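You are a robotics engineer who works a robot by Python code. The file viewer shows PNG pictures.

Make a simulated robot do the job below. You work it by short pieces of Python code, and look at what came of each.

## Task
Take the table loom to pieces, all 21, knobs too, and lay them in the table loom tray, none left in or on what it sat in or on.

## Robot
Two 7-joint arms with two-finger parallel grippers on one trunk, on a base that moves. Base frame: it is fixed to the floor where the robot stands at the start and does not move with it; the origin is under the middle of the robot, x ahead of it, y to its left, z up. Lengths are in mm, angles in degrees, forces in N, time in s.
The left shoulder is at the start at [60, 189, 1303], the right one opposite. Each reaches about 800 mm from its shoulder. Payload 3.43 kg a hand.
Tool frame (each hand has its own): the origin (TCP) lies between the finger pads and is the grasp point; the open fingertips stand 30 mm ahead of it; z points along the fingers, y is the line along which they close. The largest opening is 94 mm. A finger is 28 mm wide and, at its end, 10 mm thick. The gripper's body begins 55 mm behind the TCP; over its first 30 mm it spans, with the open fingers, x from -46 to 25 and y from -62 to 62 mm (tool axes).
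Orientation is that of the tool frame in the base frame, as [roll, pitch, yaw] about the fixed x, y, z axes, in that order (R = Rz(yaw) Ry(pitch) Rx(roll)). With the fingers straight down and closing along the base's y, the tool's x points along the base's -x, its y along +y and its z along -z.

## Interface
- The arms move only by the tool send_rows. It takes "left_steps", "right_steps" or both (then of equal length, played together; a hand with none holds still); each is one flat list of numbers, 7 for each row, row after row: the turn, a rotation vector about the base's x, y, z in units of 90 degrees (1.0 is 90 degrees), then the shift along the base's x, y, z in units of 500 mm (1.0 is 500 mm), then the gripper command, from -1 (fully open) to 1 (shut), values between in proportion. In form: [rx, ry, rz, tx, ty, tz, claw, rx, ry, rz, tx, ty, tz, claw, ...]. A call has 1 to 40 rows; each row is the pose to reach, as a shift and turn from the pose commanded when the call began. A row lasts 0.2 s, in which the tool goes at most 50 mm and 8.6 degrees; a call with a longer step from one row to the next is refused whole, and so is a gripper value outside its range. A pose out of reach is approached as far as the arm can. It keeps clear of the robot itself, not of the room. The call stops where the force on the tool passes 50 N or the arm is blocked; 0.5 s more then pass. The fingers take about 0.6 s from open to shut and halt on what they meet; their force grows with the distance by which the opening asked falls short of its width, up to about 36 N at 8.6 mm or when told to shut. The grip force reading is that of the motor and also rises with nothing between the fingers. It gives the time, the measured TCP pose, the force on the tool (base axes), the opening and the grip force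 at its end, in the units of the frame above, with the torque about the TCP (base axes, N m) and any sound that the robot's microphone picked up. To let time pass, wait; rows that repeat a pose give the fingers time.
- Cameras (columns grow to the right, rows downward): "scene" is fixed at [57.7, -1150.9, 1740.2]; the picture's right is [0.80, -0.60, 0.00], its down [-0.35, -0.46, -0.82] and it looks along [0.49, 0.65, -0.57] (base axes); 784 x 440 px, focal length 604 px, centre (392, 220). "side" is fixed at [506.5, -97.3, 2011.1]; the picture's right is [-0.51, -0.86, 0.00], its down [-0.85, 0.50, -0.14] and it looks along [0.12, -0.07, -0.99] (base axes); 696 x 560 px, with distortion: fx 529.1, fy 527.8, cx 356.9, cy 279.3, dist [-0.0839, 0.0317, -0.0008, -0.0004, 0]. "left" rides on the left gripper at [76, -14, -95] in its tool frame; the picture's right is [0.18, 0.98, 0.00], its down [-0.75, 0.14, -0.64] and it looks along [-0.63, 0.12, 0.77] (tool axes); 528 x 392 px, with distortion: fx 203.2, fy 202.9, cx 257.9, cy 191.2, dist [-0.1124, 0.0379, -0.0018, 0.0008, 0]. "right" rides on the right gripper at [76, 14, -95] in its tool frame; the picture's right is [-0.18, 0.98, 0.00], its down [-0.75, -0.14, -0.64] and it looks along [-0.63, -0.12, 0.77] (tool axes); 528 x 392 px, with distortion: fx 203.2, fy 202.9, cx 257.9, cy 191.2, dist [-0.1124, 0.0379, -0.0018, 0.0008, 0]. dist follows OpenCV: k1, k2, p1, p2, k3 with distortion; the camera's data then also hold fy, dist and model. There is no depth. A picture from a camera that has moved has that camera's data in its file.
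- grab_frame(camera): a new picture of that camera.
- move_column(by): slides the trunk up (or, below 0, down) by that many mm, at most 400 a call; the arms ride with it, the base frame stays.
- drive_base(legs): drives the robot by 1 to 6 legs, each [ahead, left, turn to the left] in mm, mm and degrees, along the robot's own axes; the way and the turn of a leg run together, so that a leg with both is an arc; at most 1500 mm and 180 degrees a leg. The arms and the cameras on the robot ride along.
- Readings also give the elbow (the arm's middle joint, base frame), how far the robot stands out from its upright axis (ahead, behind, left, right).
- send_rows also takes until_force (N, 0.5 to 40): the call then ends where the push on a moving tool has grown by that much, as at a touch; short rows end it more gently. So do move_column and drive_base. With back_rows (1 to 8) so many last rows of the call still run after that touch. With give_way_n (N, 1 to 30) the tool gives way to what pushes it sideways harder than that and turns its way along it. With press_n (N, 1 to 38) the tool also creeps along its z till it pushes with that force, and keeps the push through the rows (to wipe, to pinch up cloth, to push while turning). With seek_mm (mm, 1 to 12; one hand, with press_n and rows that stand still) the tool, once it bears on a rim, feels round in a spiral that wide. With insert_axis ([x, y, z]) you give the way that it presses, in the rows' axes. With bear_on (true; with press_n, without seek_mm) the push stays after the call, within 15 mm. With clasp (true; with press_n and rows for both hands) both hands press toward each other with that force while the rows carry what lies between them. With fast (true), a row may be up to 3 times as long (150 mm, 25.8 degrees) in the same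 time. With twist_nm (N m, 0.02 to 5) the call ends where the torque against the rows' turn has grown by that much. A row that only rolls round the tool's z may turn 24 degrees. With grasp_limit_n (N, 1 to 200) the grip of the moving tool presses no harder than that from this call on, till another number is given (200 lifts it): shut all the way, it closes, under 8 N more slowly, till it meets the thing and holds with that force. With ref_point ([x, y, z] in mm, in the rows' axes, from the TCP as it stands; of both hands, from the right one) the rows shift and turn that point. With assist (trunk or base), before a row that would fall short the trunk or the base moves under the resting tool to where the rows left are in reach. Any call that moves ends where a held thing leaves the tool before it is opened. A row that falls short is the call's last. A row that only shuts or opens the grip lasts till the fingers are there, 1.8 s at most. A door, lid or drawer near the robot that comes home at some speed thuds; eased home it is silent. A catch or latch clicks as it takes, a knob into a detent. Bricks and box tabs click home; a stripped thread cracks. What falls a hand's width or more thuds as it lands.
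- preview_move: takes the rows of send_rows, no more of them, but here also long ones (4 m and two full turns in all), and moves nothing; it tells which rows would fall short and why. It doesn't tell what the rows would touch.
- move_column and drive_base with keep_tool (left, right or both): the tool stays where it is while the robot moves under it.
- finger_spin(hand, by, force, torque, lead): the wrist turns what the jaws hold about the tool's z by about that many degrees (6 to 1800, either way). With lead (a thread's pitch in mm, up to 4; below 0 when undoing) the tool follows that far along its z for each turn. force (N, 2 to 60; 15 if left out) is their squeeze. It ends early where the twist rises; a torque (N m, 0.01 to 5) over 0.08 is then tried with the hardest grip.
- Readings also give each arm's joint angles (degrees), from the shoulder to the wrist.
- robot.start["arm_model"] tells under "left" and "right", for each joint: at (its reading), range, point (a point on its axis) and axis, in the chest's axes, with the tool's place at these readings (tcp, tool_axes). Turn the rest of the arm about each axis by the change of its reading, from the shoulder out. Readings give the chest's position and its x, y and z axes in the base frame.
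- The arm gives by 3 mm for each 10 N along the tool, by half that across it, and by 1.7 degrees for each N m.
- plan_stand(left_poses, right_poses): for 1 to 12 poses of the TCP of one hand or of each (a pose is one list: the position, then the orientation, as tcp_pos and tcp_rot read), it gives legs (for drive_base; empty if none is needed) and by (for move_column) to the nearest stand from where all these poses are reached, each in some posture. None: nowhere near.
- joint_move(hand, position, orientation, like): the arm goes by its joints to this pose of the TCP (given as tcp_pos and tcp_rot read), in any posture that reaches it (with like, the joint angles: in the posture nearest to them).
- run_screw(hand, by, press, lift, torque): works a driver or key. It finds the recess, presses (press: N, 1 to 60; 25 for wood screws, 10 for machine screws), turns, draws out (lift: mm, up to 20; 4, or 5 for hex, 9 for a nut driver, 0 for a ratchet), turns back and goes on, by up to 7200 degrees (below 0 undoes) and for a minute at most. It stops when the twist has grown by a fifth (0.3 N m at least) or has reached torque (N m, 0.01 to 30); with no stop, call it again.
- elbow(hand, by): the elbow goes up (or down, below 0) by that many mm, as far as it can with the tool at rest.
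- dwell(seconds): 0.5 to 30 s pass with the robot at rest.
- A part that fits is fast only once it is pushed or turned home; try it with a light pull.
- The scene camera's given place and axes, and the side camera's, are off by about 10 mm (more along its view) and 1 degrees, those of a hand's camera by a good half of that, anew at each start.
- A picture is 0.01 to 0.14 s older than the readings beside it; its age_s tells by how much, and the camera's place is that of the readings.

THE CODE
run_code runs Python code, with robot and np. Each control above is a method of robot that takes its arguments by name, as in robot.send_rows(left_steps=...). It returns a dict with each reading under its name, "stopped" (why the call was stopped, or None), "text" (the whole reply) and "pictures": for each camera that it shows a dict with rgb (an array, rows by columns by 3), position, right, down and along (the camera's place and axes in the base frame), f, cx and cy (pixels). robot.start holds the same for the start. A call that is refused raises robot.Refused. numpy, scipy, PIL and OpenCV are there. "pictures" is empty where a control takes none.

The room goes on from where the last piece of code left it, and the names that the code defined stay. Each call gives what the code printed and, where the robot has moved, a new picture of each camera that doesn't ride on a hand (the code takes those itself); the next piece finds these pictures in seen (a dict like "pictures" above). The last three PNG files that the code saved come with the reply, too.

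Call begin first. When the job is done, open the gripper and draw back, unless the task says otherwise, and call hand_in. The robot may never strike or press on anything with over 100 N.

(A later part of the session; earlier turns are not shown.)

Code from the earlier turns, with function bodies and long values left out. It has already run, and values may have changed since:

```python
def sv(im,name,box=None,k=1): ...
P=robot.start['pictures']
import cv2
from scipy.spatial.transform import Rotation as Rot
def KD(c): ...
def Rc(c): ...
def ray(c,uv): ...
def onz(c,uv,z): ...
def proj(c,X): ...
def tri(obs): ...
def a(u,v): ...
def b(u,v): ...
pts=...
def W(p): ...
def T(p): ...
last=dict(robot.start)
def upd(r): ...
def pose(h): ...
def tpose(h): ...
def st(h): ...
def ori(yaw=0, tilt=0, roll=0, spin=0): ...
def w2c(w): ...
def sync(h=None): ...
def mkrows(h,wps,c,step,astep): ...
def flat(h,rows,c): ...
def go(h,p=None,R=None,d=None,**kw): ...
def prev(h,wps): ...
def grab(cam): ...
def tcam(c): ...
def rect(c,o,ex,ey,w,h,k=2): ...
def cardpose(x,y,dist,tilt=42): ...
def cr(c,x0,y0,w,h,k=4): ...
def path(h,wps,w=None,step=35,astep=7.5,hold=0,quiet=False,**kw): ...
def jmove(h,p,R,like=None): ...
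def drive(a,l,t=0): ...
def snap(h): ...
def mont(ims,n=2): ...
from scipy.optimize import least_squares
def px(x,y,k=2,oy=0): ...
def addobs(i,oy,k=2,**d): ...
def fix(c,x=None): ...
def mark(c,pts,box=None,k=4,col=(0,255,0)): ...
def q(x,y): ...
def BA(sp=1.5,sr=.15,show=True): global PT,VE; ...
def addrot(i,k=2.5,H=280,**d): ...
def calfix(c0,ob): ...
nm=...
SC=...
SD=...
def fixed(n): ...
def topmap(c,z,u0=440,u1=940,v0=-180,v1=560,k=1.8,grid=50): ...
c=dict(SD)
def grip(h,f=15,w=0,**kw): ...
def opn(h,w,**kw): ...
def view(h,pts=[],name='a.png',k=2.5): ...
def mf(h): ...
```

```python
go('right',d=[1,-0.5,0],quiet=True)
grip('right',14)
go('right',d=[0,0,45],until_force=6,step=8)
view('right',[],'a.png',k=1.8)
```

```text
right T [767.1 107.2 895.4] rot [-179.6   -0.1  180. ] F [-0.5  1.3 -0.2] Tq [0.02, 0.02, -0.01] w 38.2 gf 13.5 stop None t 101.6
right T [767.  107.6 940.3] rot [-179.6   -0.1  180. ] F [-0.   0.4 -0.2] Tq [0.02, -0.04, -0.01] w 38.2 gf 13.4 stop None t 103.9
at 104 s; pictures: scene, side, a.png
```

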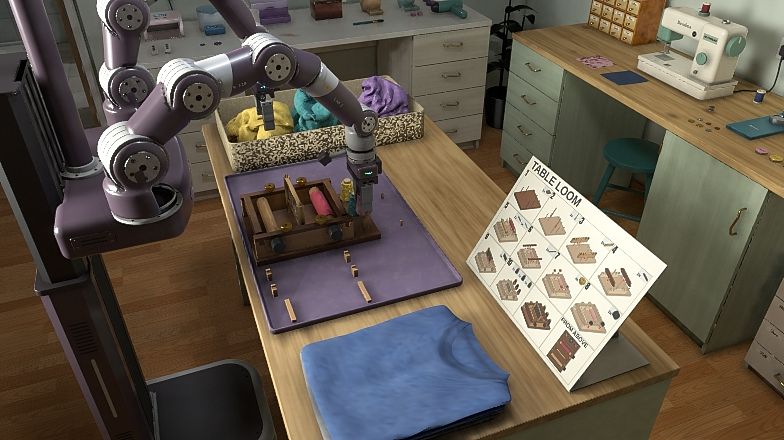

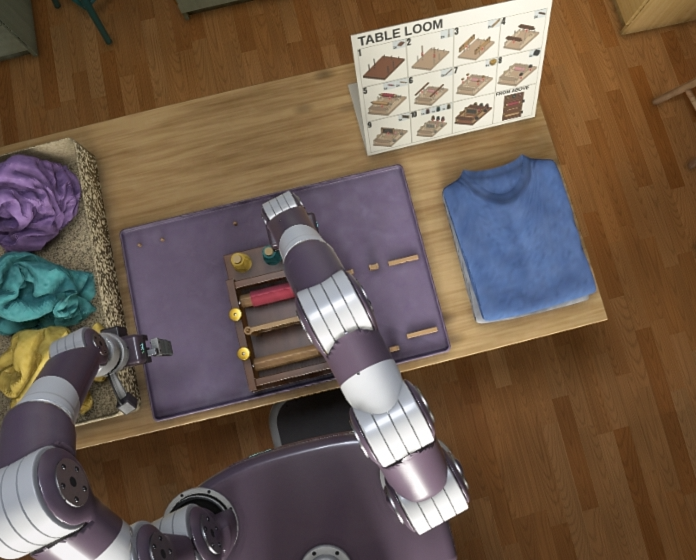

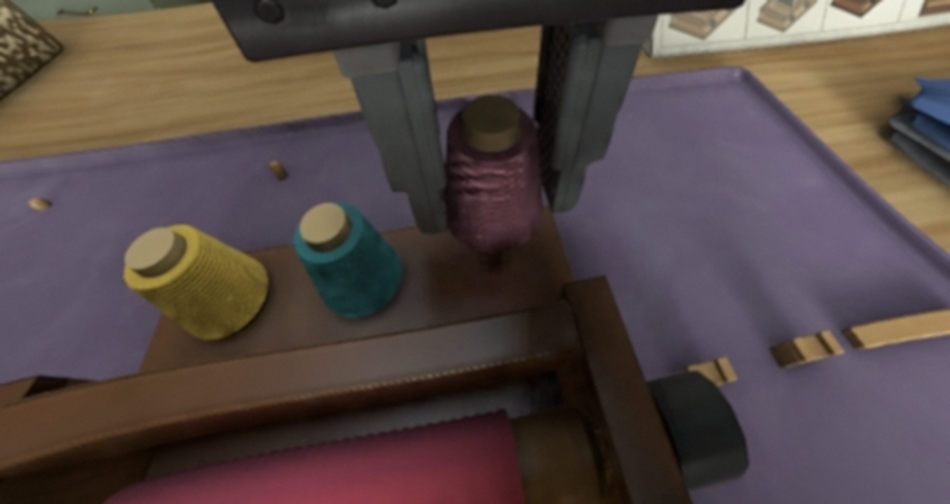

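```python
def place(h,xy,z,wopen,up=1000,f=3,R=None,over=8,pre=14):
    go(h,[xy[0],xy[1],None],R,quiet=True)
    go(h,[xy[0],xy[1],z+pre],quiet=True,step=25)
    r=go(h,[xy[0],xy[1],z-over],until_force=f,step=3)
    if not r['stopped']: print('NO TOUCH'); return False
    opn(h,wopen,quiet=True)
    go(h,d=[0,0,30],step=12,quiet=True)
    go(h,[None,None,up],quiet=True)
    return True
go('right',[None,None,975],quiet=True)
prev('right',[([815,-110,975],ori()),([815,-110,870],ori())])
place('right',(815,-110),879,56,up=975)
view('right',[],'a.png',k=1.8)
```

```text
every row is in reach
  >> ["stopped in row 8 (right hand): the force on the tool changed by as much as was asked; the commanded pose now lies on the row's line, as far along as the tool got"]
right T [ 813.9 -110.4  875.6] rot [-179.7   -0.1  180. ] F [-0.  -0.5  0.8] Tq [0.01, 0.01, 0.02] w 38.2 gf 12.9 stop stopped in row 8 (right hand): the force on the tool changed by as much as was asked; the commanded pose now lies on the row's line, as far along as the tool got t 110.6
at 113 s; pictures: scene, side, a.png
```

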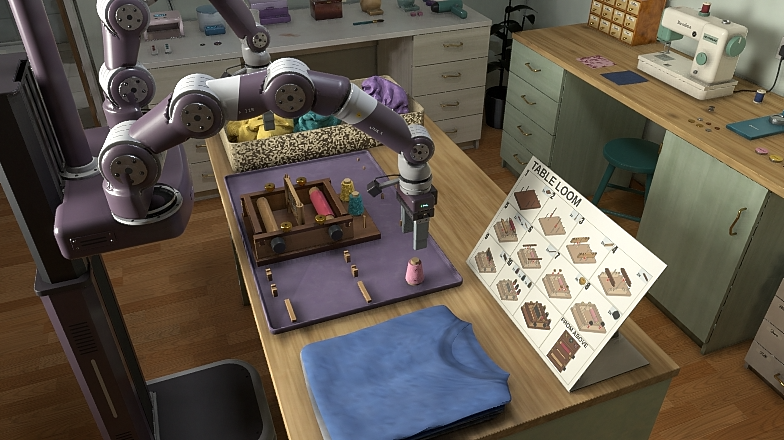

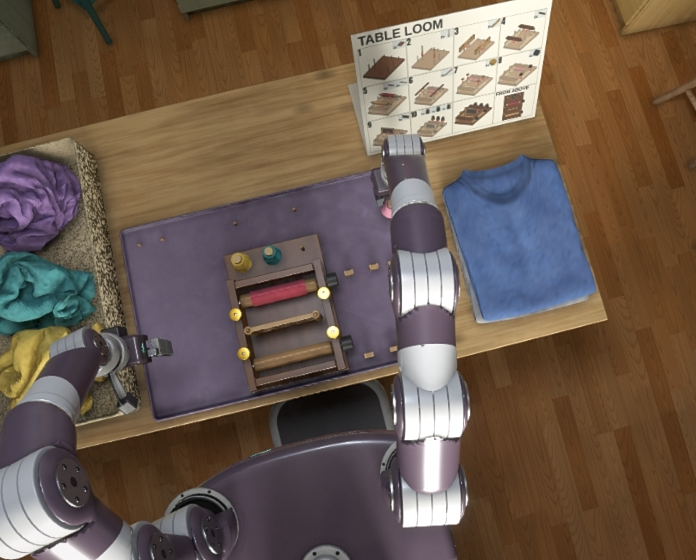

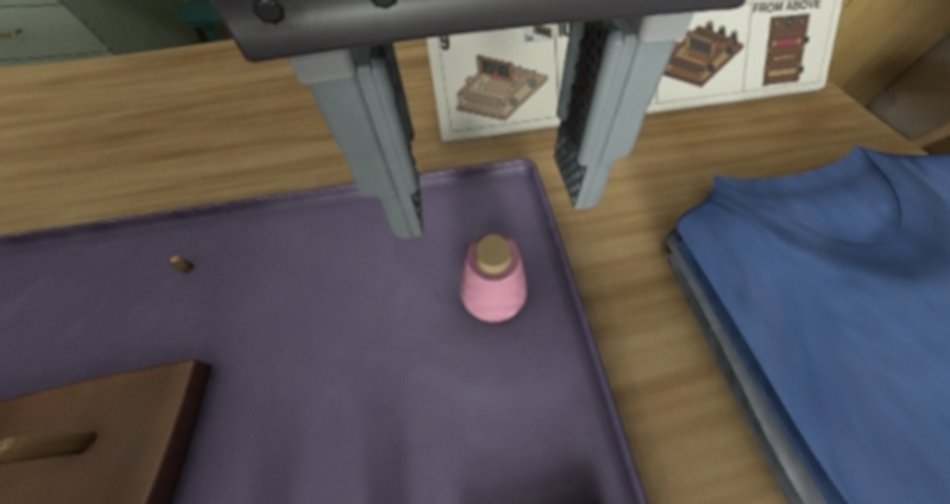

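```python
def st(h):
    p,R=tpose(h)
    s=last['stopped']
    print(h,'T',p,'rot',Rot.from_matrix(R).as_euler('xyz',degrees=True),'F',T(last[h+'_contact_force']),'Tq',np.round(T(last[h+'_torque']),2).tolist(),'w',last[h+'_gripper_width'],'gf',last[h+'_grasp_force'],'STOP' if s else '','t',last['time_s'])
for n,xy in(('teal',(815,-42)),('yel',(815,26))):
    p=PT[n]+[0,-1.5,0]
    go('right',[p[0],p[1],975],ori(),w=54,quiet=True)
    go('right',[p[0],p[1],945],quiet=True)
    r=go('right',[p[0],p[1],895],until_force=5,step=10); assert not r['stopped']
    grip('right',14); assert 30<last['right_gripper_width']<45
    r=go('right',d=[0,0,45],until_force=6,step=8); assert not r['stopped']
    go('right',[None,None,975],quiet=True)
    assert place('right',xy,876,54,up=975)
view('right',[],'a.png',k=1.8)
```

```text
right T [766.1 175.1 894.3] rot [179.7   0.  179.7] F [ 0.1 -0.1  0.2] Tq [-0.02, 0.02, 0.02] w 54.4 gf 0.2  t 119.4
right T [766.2 175.6 894.4] rot [179.7   0.1 179.8] F [-1.3  2.9 -0.2] Tq [0.06, 0.01, 0.01] w 38.5 gf 12.1  t 120.9
right T [766.2 176.4 938.9] rot [179.6   0.1 179.9] F [ 0.8  0.2 -0.3] Tq [-0.0, 0.04, 0.01] w 38.5 gf 12.0  t 123.1
  >> ["stopped in row 7 (right hand): the force on the tool changed by as much as was asked; the commanded pose now lies on the row's line, as far along as the tool got"]
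right T [813.1 -42.2 874.4] rot [179.6   0.  179.9] F [-0.3 -0.6 -0.7] Tq [-0.02, -0.01, 0.0] w 38.5 gf 11.3 STOP t 129.6
right T [768.9 245.1 895.9] rot [-179.9    0.1  179.8] F [ 0.1 -0.7 -0.1] Tq [0.0, -0.01, -0.03] w 54.3 gf 0.1  t 138.3
right T [769.2 245.3 895.8] rot [-179.9   -0.1  179.9] F [-1.5  2.8  0. ] Tq [0.07, 0.01, 0.02] w 38.4 gf 12.1  t 139.9
right T [769.7 243.6 939.7] rot [-179.8   -0.1  179.9] F [-0.3  0.6  0.6] Tq [-0.03, -0.01, -0.01] w 38.4 gf 12.2  t 142.1
  >> ["stopped in row 8 (right hand): the force on the tool changed by as much as was asked; the commanded pose now lies on the row's line, as far along as the tool got"]
right T [814.3  24.9 875.4] rot [-179.7   -0.1  179.9] F [-0.  -0.3 -0.8] Tq [0.01, -0.02, -0.01] w 38.4 gf 12.3 STOP t 148.1
at 151 s; pictures: scene, side, a.png
```

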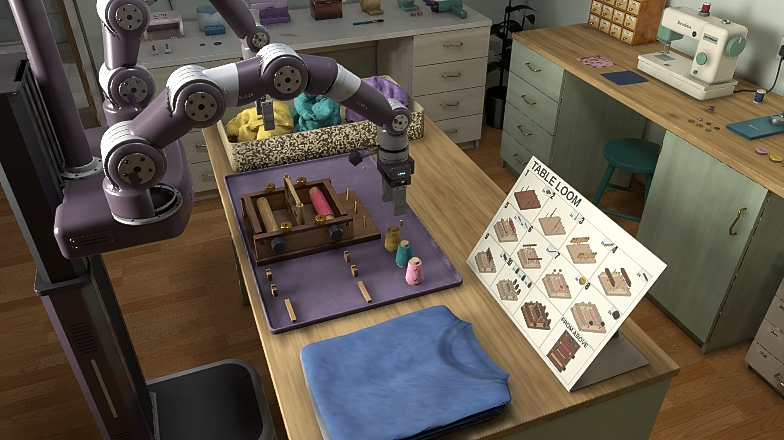

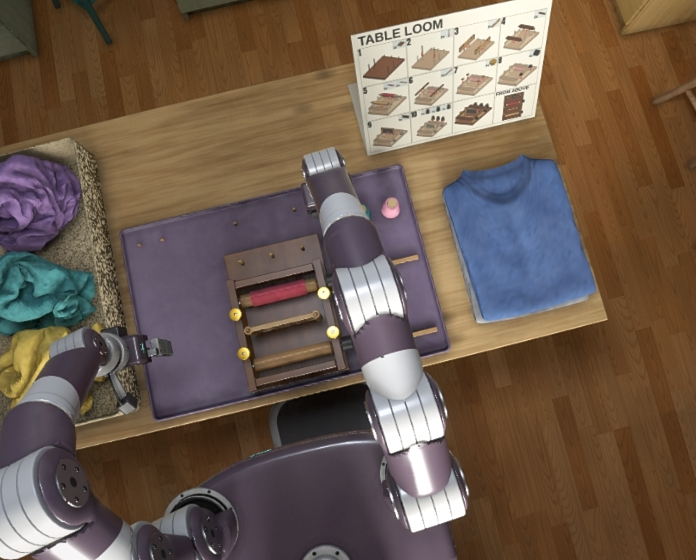

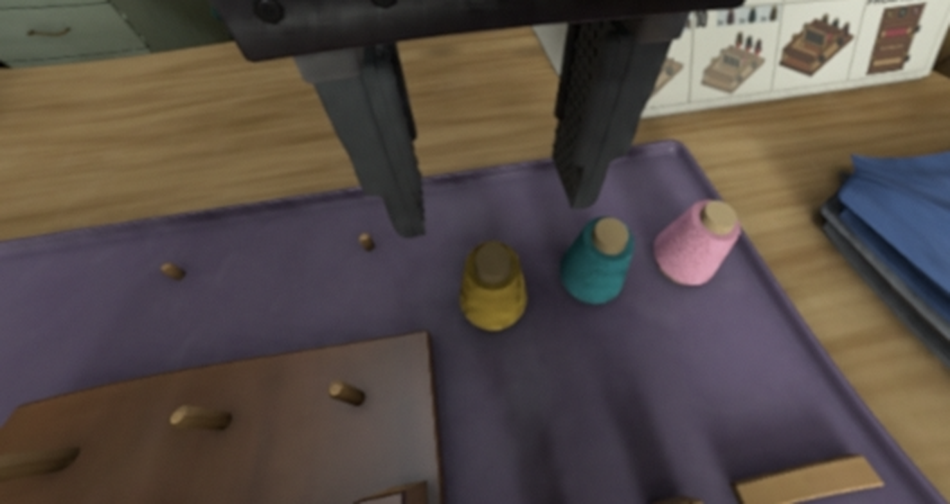

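```python
go('right',[700,0,1030],ori(yaw=45),quiet=True)
o,d=ray(SC,(100,253));print('trunk bottom',o+d*(-76-o[1])/d[1])
drive(80,0)
go('right',[867,177,1020],ori(yaw=90),quiet=True)
go('right',[867,177,940],hold=1)
c1=view('right',[PT['peg3'],PT['peg4'],PT['baseFR'],PT['baseFL']],'a.png')
go('right',[None,None,1020],quiet=True)
go('right',[608.7,177,1020],quiet=True)
go('right',[608.7,177,995],w=30,hold=2)
c2=view('right',[PT[n] for n in('hedL','hedR','nutRN','nutRF','nutLN','nutLF')],'b.png')
```

```text
trunk bottom [ 199.7  -76.  1055.1]
None [349.4, 83.3, -16.2] [311.4 179.1   0. ]
right T [866.2 176.2 940.2] rot [180.    0.  -89.9] F [ 0.4 -0.1  0.2] Tq [-0.0, -0.02, 0.02] w 54.5 gf 0.0  t 158.0
right T [609.4 176.2 995.8] rot [179.7   0.1 -90. ] F [ 0.4 -0.4  0.7] Tq [0.02, -0.02, 0.0] w 33.8 gf 0.0  t 162.3
at 162 s; pictures: scene, side, a.png, b.png
```

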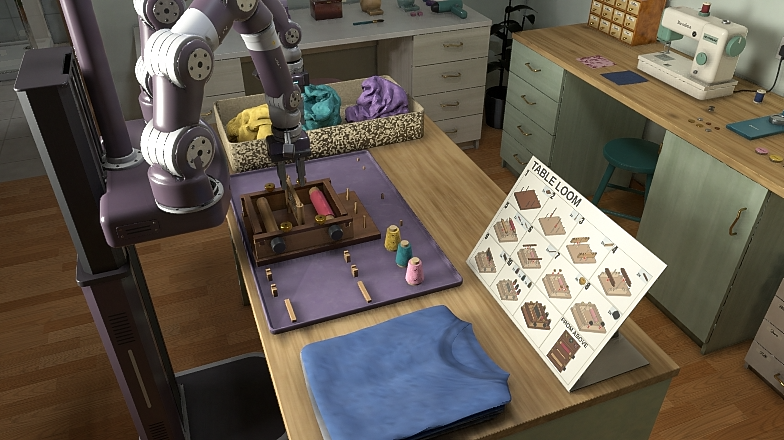

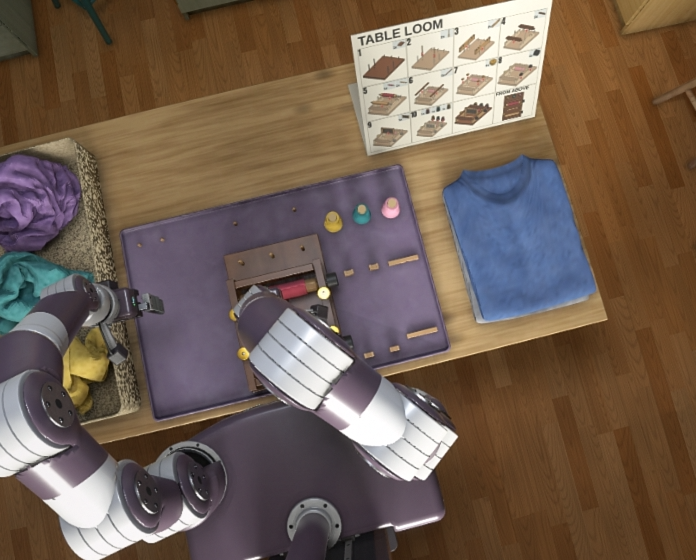

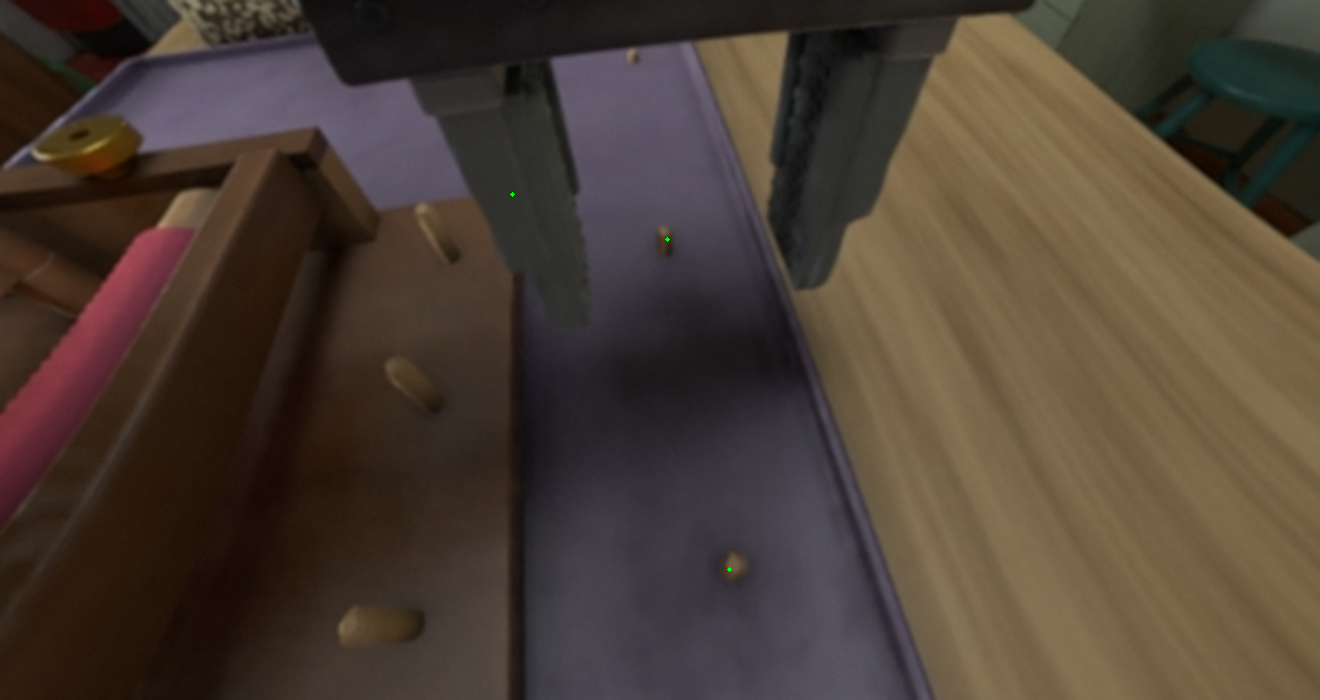

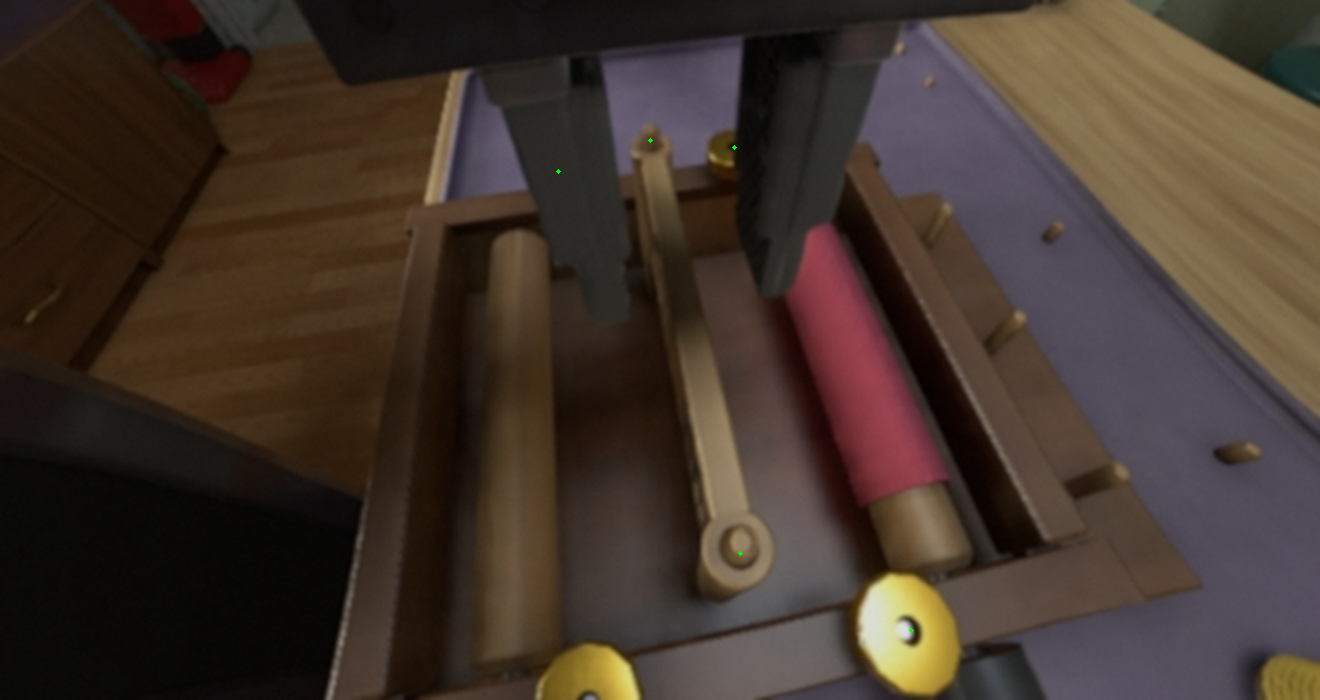

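```python
def rp(x,y,k=2.5,H=280):
    u,v=px(x,y,k); return (527-u,H-1-v)
print('peg4',tri([(fix(c1),rp(734,566)),(fix(c2),rp(1253,451))]),'peg3',onz(fix(c1),rp(665,232),841),onz(fix(c2),rp(1058,227),841))
print('hed',onz(fix(c2),rp(738,550),947),onz(fix(c2),rp(651,146),947))
r=go('right',[608.5,177.3,952],until_force=5,step=10); assert not r['stopped']
grip('right',20)
r=go('right',d=[0,0,30],until_force=6,step=6)
view('right',[],'a.png',k=2)
```

```text
peg4 (array([868.6, 108.1, 837.6]), array([0.5, 0.5])) peg3 [869.2 246.4 841. ] [863.7 244.5 841. ]
hed [608.5 108.1 947. ] [609.3 248.8 947. ]
right T [608.4 176.7 953.4] rot [179.7   0.1 -90. ] F [-0.7 -0.6  0.2] Tq [0.0, -0.01, 0.02] w 30.2 gf 0.1  t 164.4
right T [607.9 176.8 953.5] rot [179.9   0.  -90. ] F [-0.1  0.7  0.2] Tq [-0.02, 0.02, 0.02] w 13.7 gf 19.8  t 165.9
right T [609.2 176.2 981.7] rot [179.9   0.  -90. ] F [-1.7  1.6 -0.3] Tq [0.02, -0.03, -0.02] w 13.7 gf 20.0  t 167.5
at 168 s; pictures: scene, side, a.png
```

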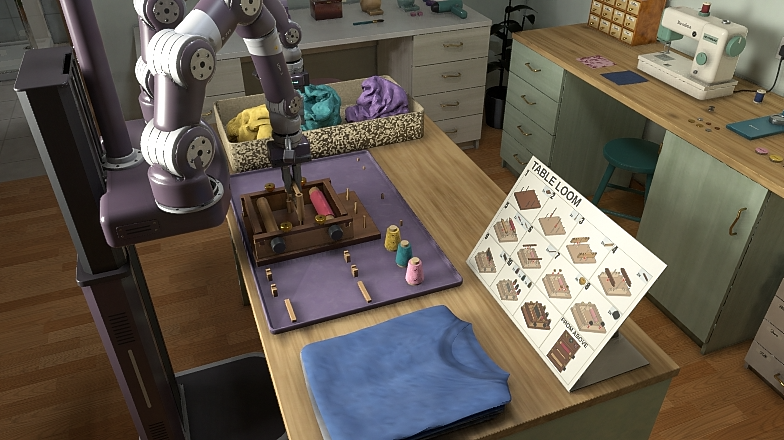

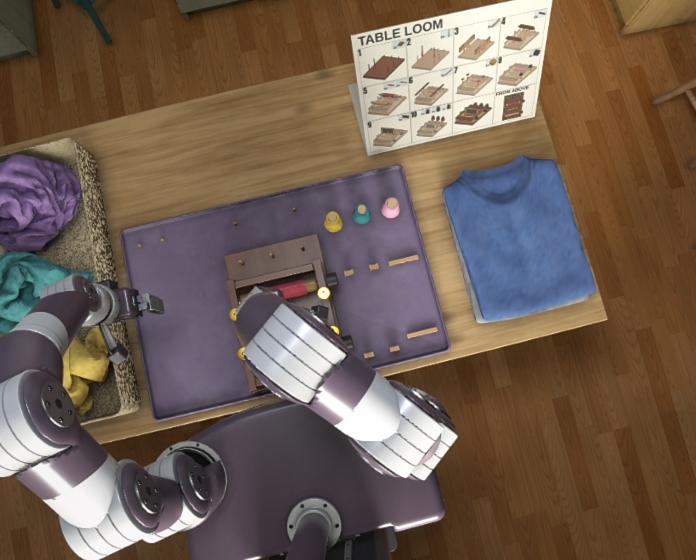

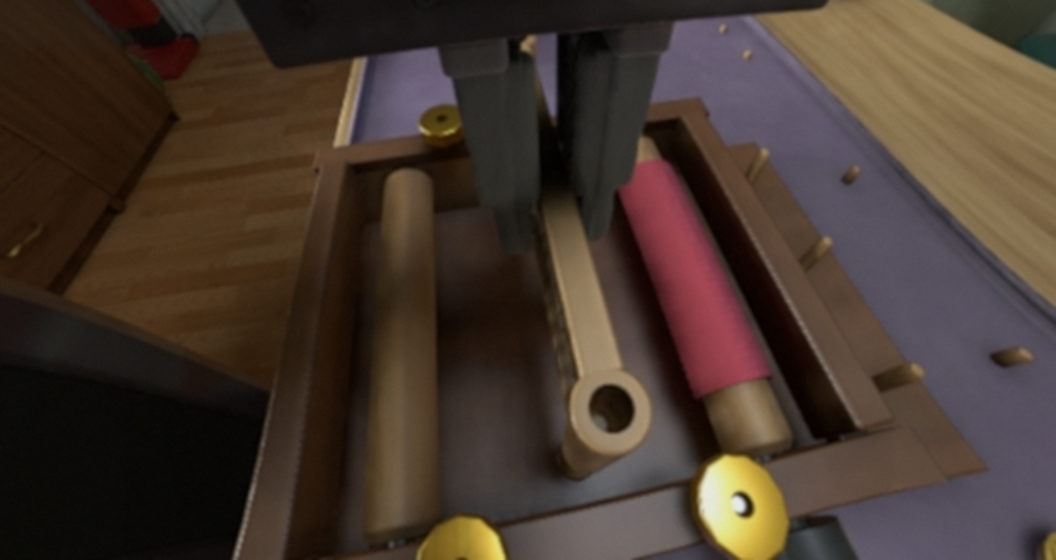

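```python
r=go('right',d=[-0.5,0.3,62],until_force=6,step=6)
view('right',[],'a.png',k=2)
c=fixed('scene');sv(c['rgb'],'b.png',(230,130,400,280),5)
```

```text
right T [ 608.   176.8 1044.7] rot [179.9   0.  -90. ] F [-0.4 -0.1 -0.4] Tq [0.01, -0.01, 0.01] w 13.7 gf 20.5  t 170.4
at 170 s; pictures: scene, side, a.png, b.png
```

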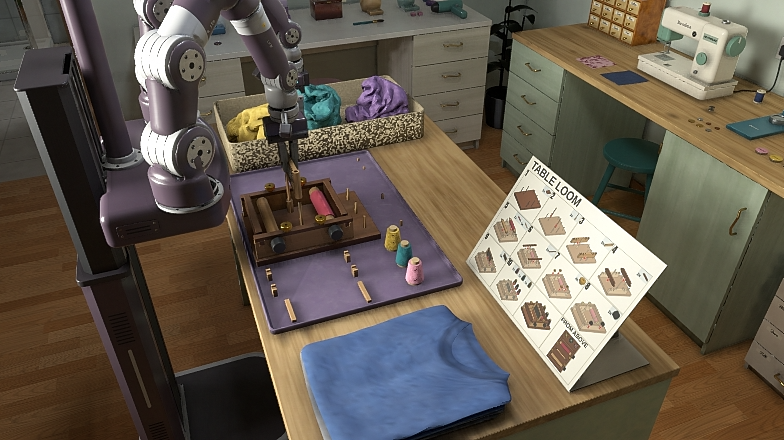

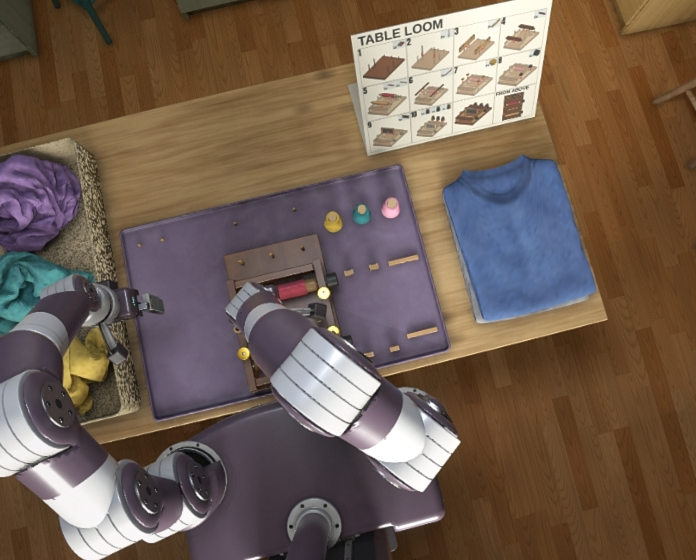

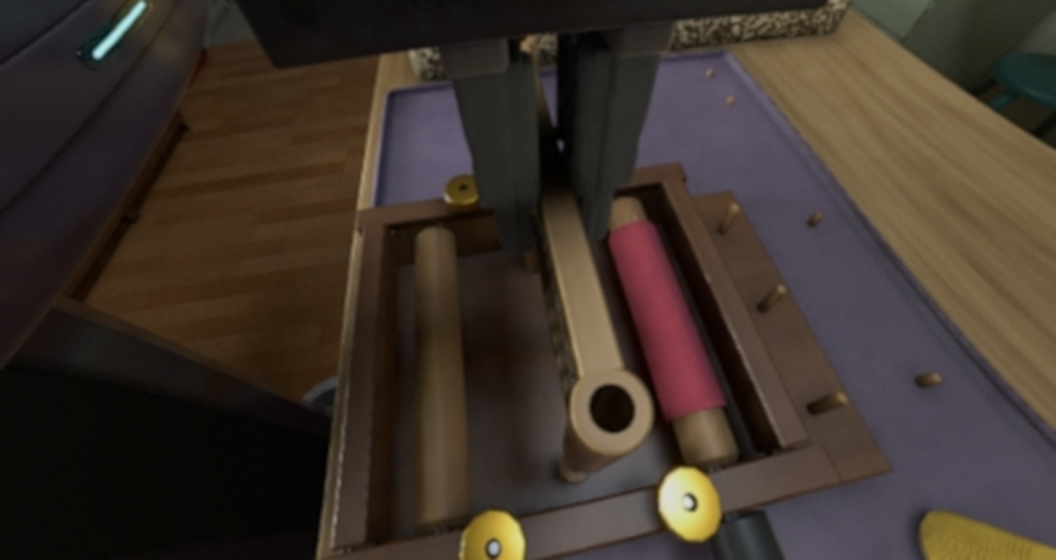

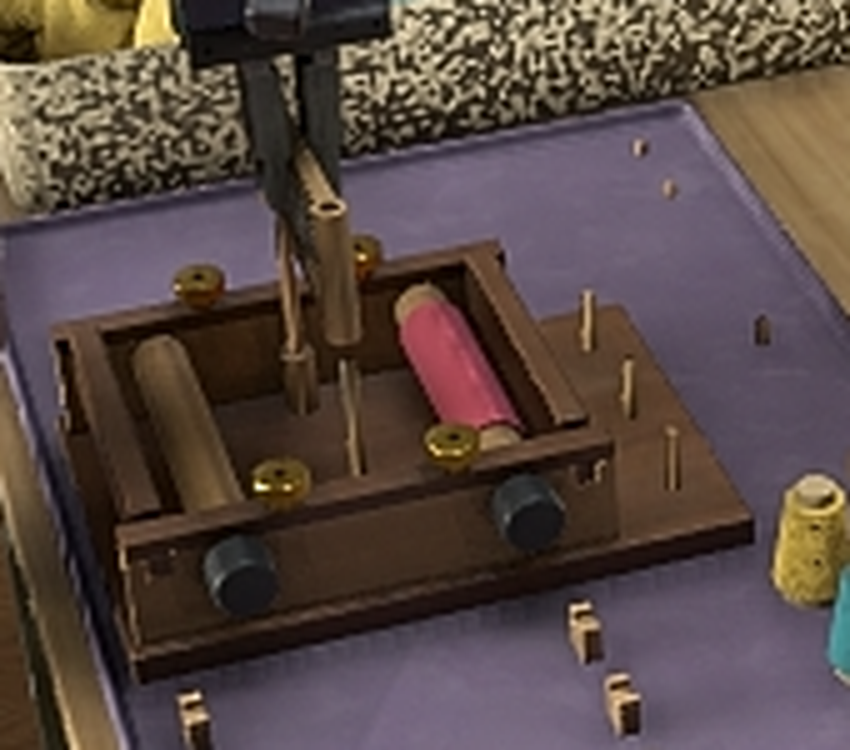

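```python
go('right',d=[0,0,10],quiet=True)
path('right',[([740,177,1055],ori(yaw=90)),([868,176.6,1000],ori(yaw=90))],quiet=True)
go('right',[868,176.6,930],hold=2,step=20)
p,R=tpose('right')
c=view('right',[[868.3,108,840],[867.5,246,840]],'a.png',k=2.5)
print(onz(fix(c),rp(610,408,2),p[2]-6.4))
c=fixed('scene');sv(mark(c,[[868.3,108,840],[867.5,246,840]],(340,130,440,240),8),'b.png')
```

```text
right T [869.  176.5 931.6] rot [179.9   0.  -90. ] F [-1.   0.5 -0.6] Tq [0.01, 0.01, 0.02] w 13.7 gf 20.2  t 175.6
[869.1 108.3 925.2]
at 176 s; pictures: scene, side, a.png, b.png
```

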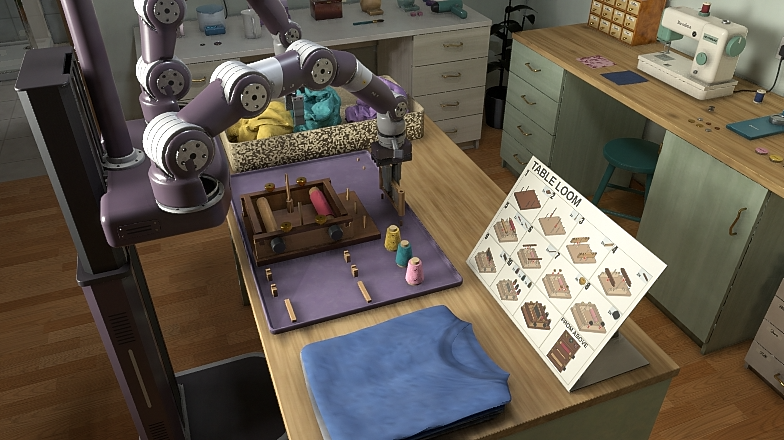

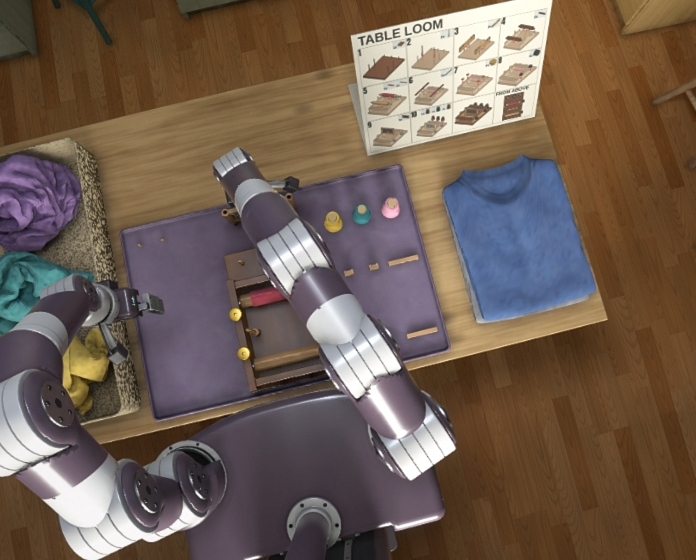

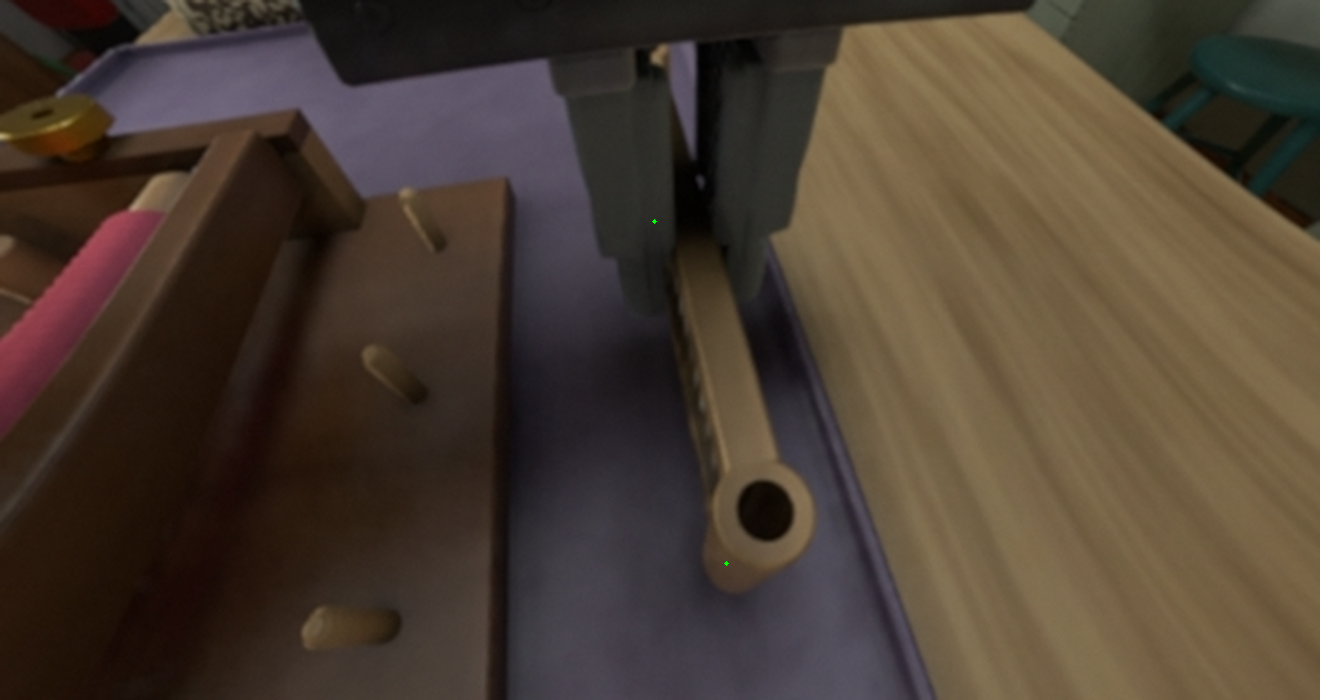

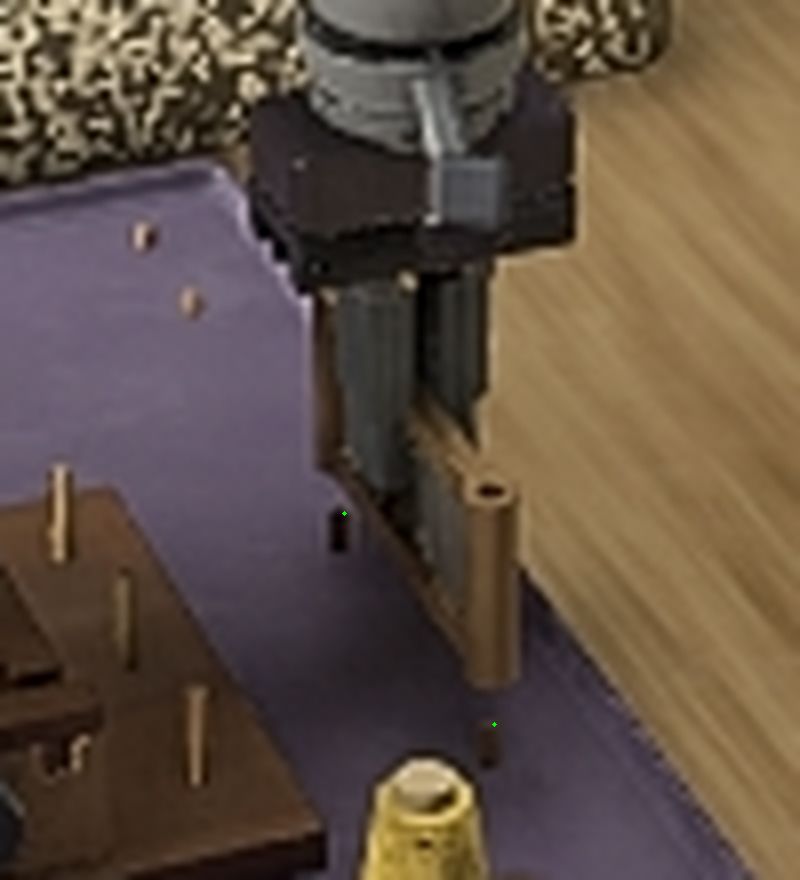

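```python
go('right',d=[-0.7,0,-6],quiet=True)
r=go('right',[None,None,890],until_force=4,step=2.5)
c=fixed('scene');sv(mark(c,[[868.3,108,840],[867.5,246,840]],(340,130,440,240),8),'b.png')
```

```text
>> ["stopped in row 14 (right hand): the force on the tool changed by as much as was asked; the commanded pose now lies on the row's line, as far along as the tool got"]
right T [868.1 176.4 895.5] rot [179.9   0.  -90. ] F [-0.1 -0.  -0.7] Tq [-0.04, -0.02, -0.04] w 13.7 gf 19.8 STOP t 179.6
at 180 s; pictures: scene, side, b.png
```

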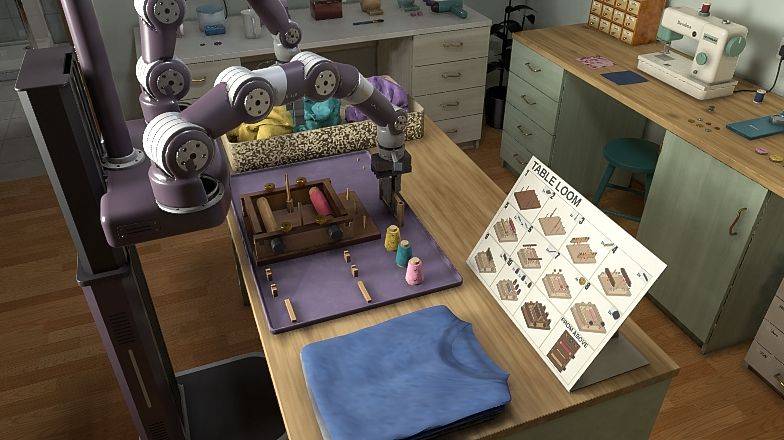

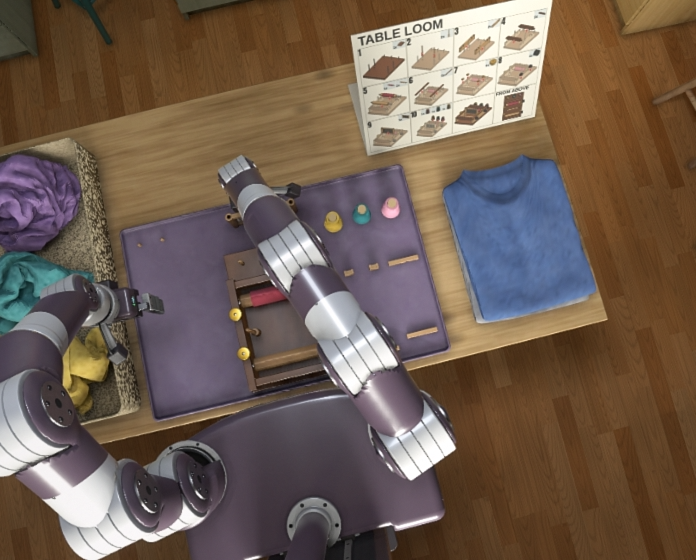

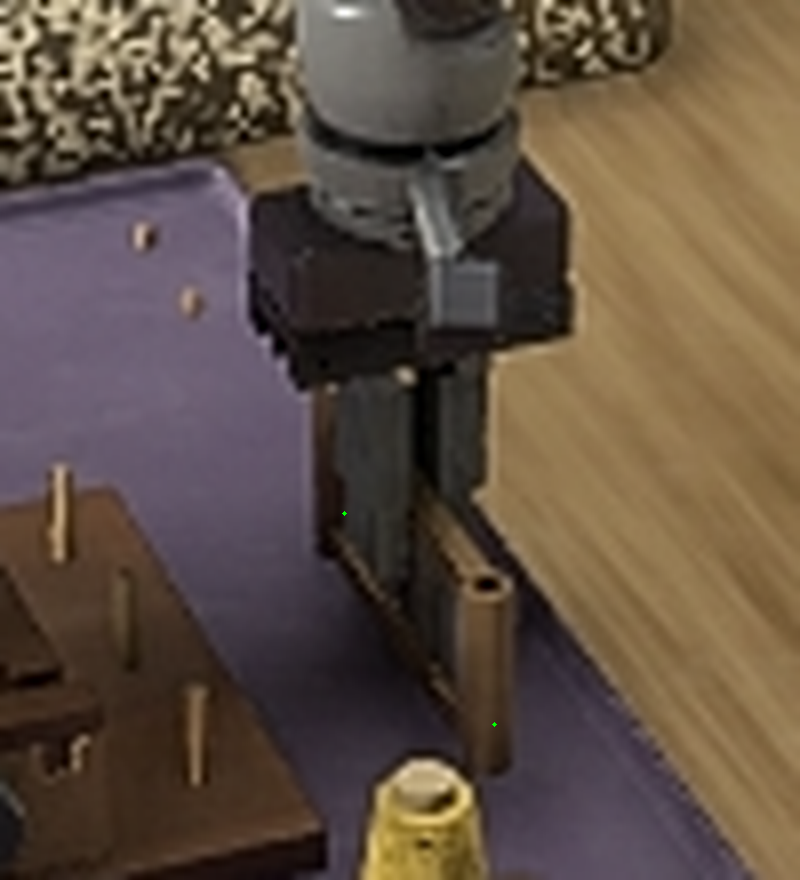

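```python
opn('right',36,quiet=True)
go('right',d=[0,0,45],step=12,quiet=True)
go('right',[None,None,1020],quiet=True)
path('right',[([760,20,1030],ori(yaw=45)),([660,-120,1030],ori())],quiet=True)
go('left',[720,440,1020],ori(),w=30,quiet=True)
go('left',[870,445,980],ori(),quiet=True)
go('left',[870,445,900],ori(),hold=2)
pg1=np.array([869.5,472.1,835.2]);pg2=np.array([870.1,417.7,835])
c1=view('left',[pg1,pg2],'a.png')
go('left',[870,445,1010],ori(),quiet=True)
go('left',[608.9,247.5,1010],ori(),quiet=True)
go('left',[608.9,247.5,995],ori(),hold=2)
c2=view('left',[[608.9,247.5,955],[608.6,107.5,955],PT['nutLN'],PT['nutLF']],'b.png')
```

```text
left T [871.9 446.1 899. ] rot [179.9  -0.2 179.9] F [0.9 0.2 0.3] Tq [-0.03, 0.02, 0.06] w 29.7 gf 0.0  t 190.5
left T [610.6 247.3 996.8] rot [179.8  -0.3 179.9] F [0.4 1.  0.4] Tq [-0.04, -0.02, 0.0] w 29.7 gf 0.1  t 195.2
at 195 s; pictures: scene, side, a.png, b.png
```

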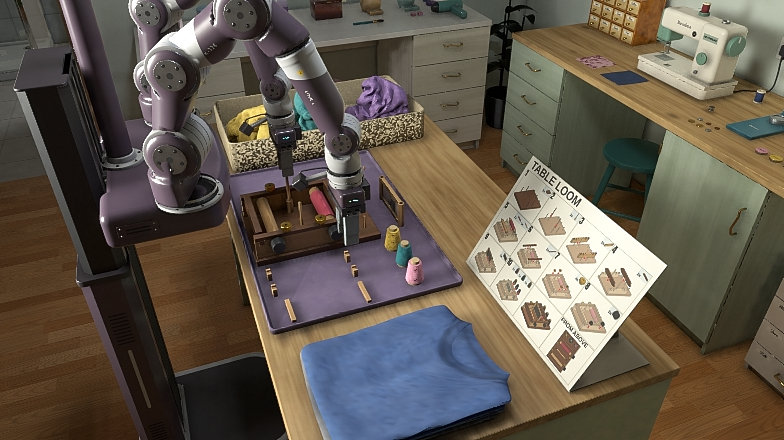

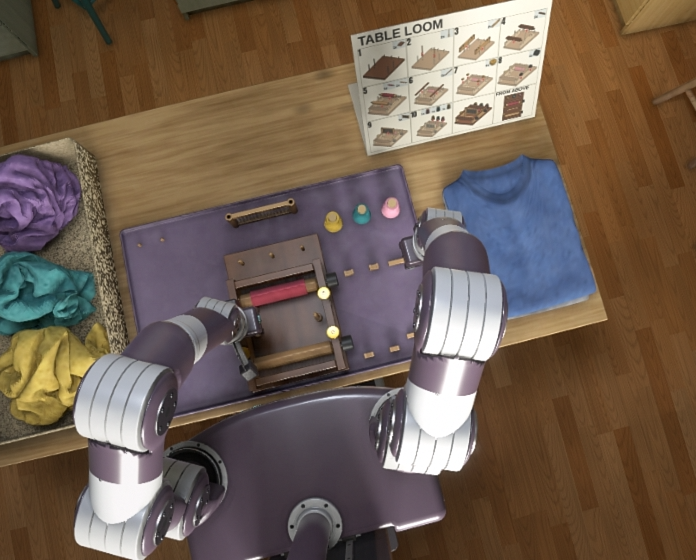

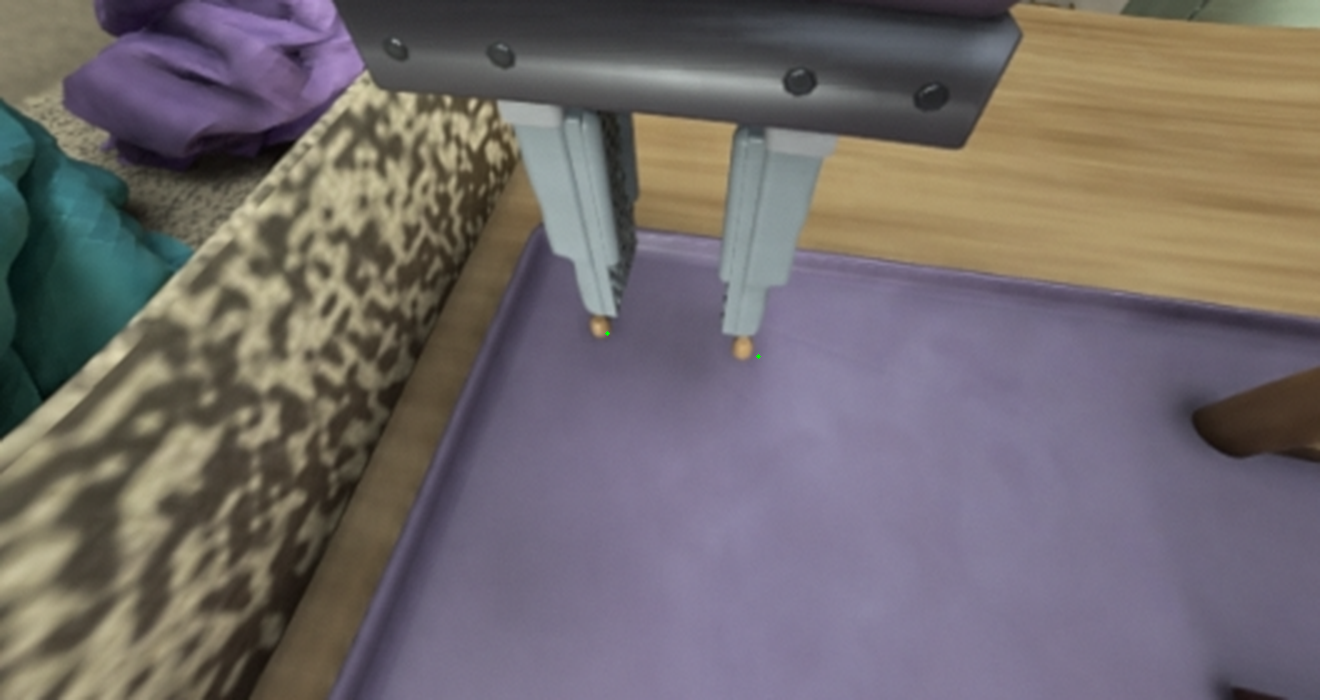

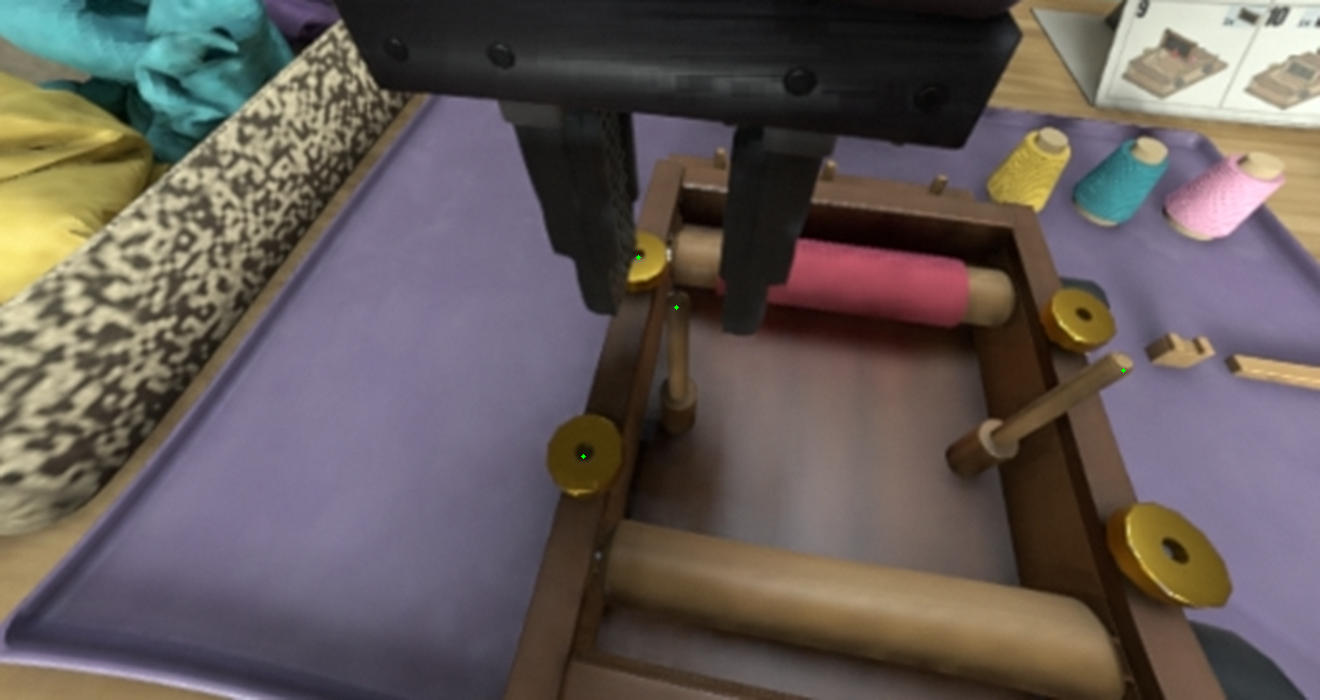

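```python
print(onz(fix(c1),rp(599,324),835),onz(fix(c1),rp(743,346),835))
print(onz(fix(c2),rp(678,298),958),onz(fix(c2),rp(1122,361),958),onz(fix(c2),rp(680,392),882),onz(fix(c2),rp(998,441),882),onz(fix(c2),rp(584,453),919),onz(fix(c2),rp(1175,550),919))
r=go('left',[609,247.2,950],until_force=5,step=10,w=24); assert not r['stopped']
grip('left',20)
r=go('left',d=[0,0,25],until_force=6,step=4)
c3=view('left',[],'a.png',k=2.5)
```

```text
[872.7 476.  835. ] [872.9 423.2 835. ]
[610.5 247.  958. ] [609.8 109.3 958. ] [609.6 246.  882. ] [608.6 110.4 882. ] [568.7 271.8 919. ] [569.3  83.7 919. ]
left T [608.6 246.6 949.5] rot [179.7  -0.3 179.9] F [0.8 0.  0.7] Tq [0.01, -0.01, -0.02] w 23.9 gf 0.0  t 197.5
left T [609.1 247.1 950. ] rot [179.7  -0.3 179.9] F [-0.9  0.9  0.3] Tq [-0.02, -0.03, 0.0] w 6.8 gf 30.6  t 198.8
  >> ['heard: pop', "stopped in row 2 (left hand): the force on the tool changed by as much as was asked; the commanded pose now lies on the row's line, as far along as the tool got"]
left T [609.2 244.8 951.9] rot [179.6  -0.3 179.9] F [-0.6  0.5  0.5] Tq [0.05, 0.06, 0.0] w 6.8 gf 30.6 STOP t 199.7
at 200 s; pictures: scene, side, a.png
```

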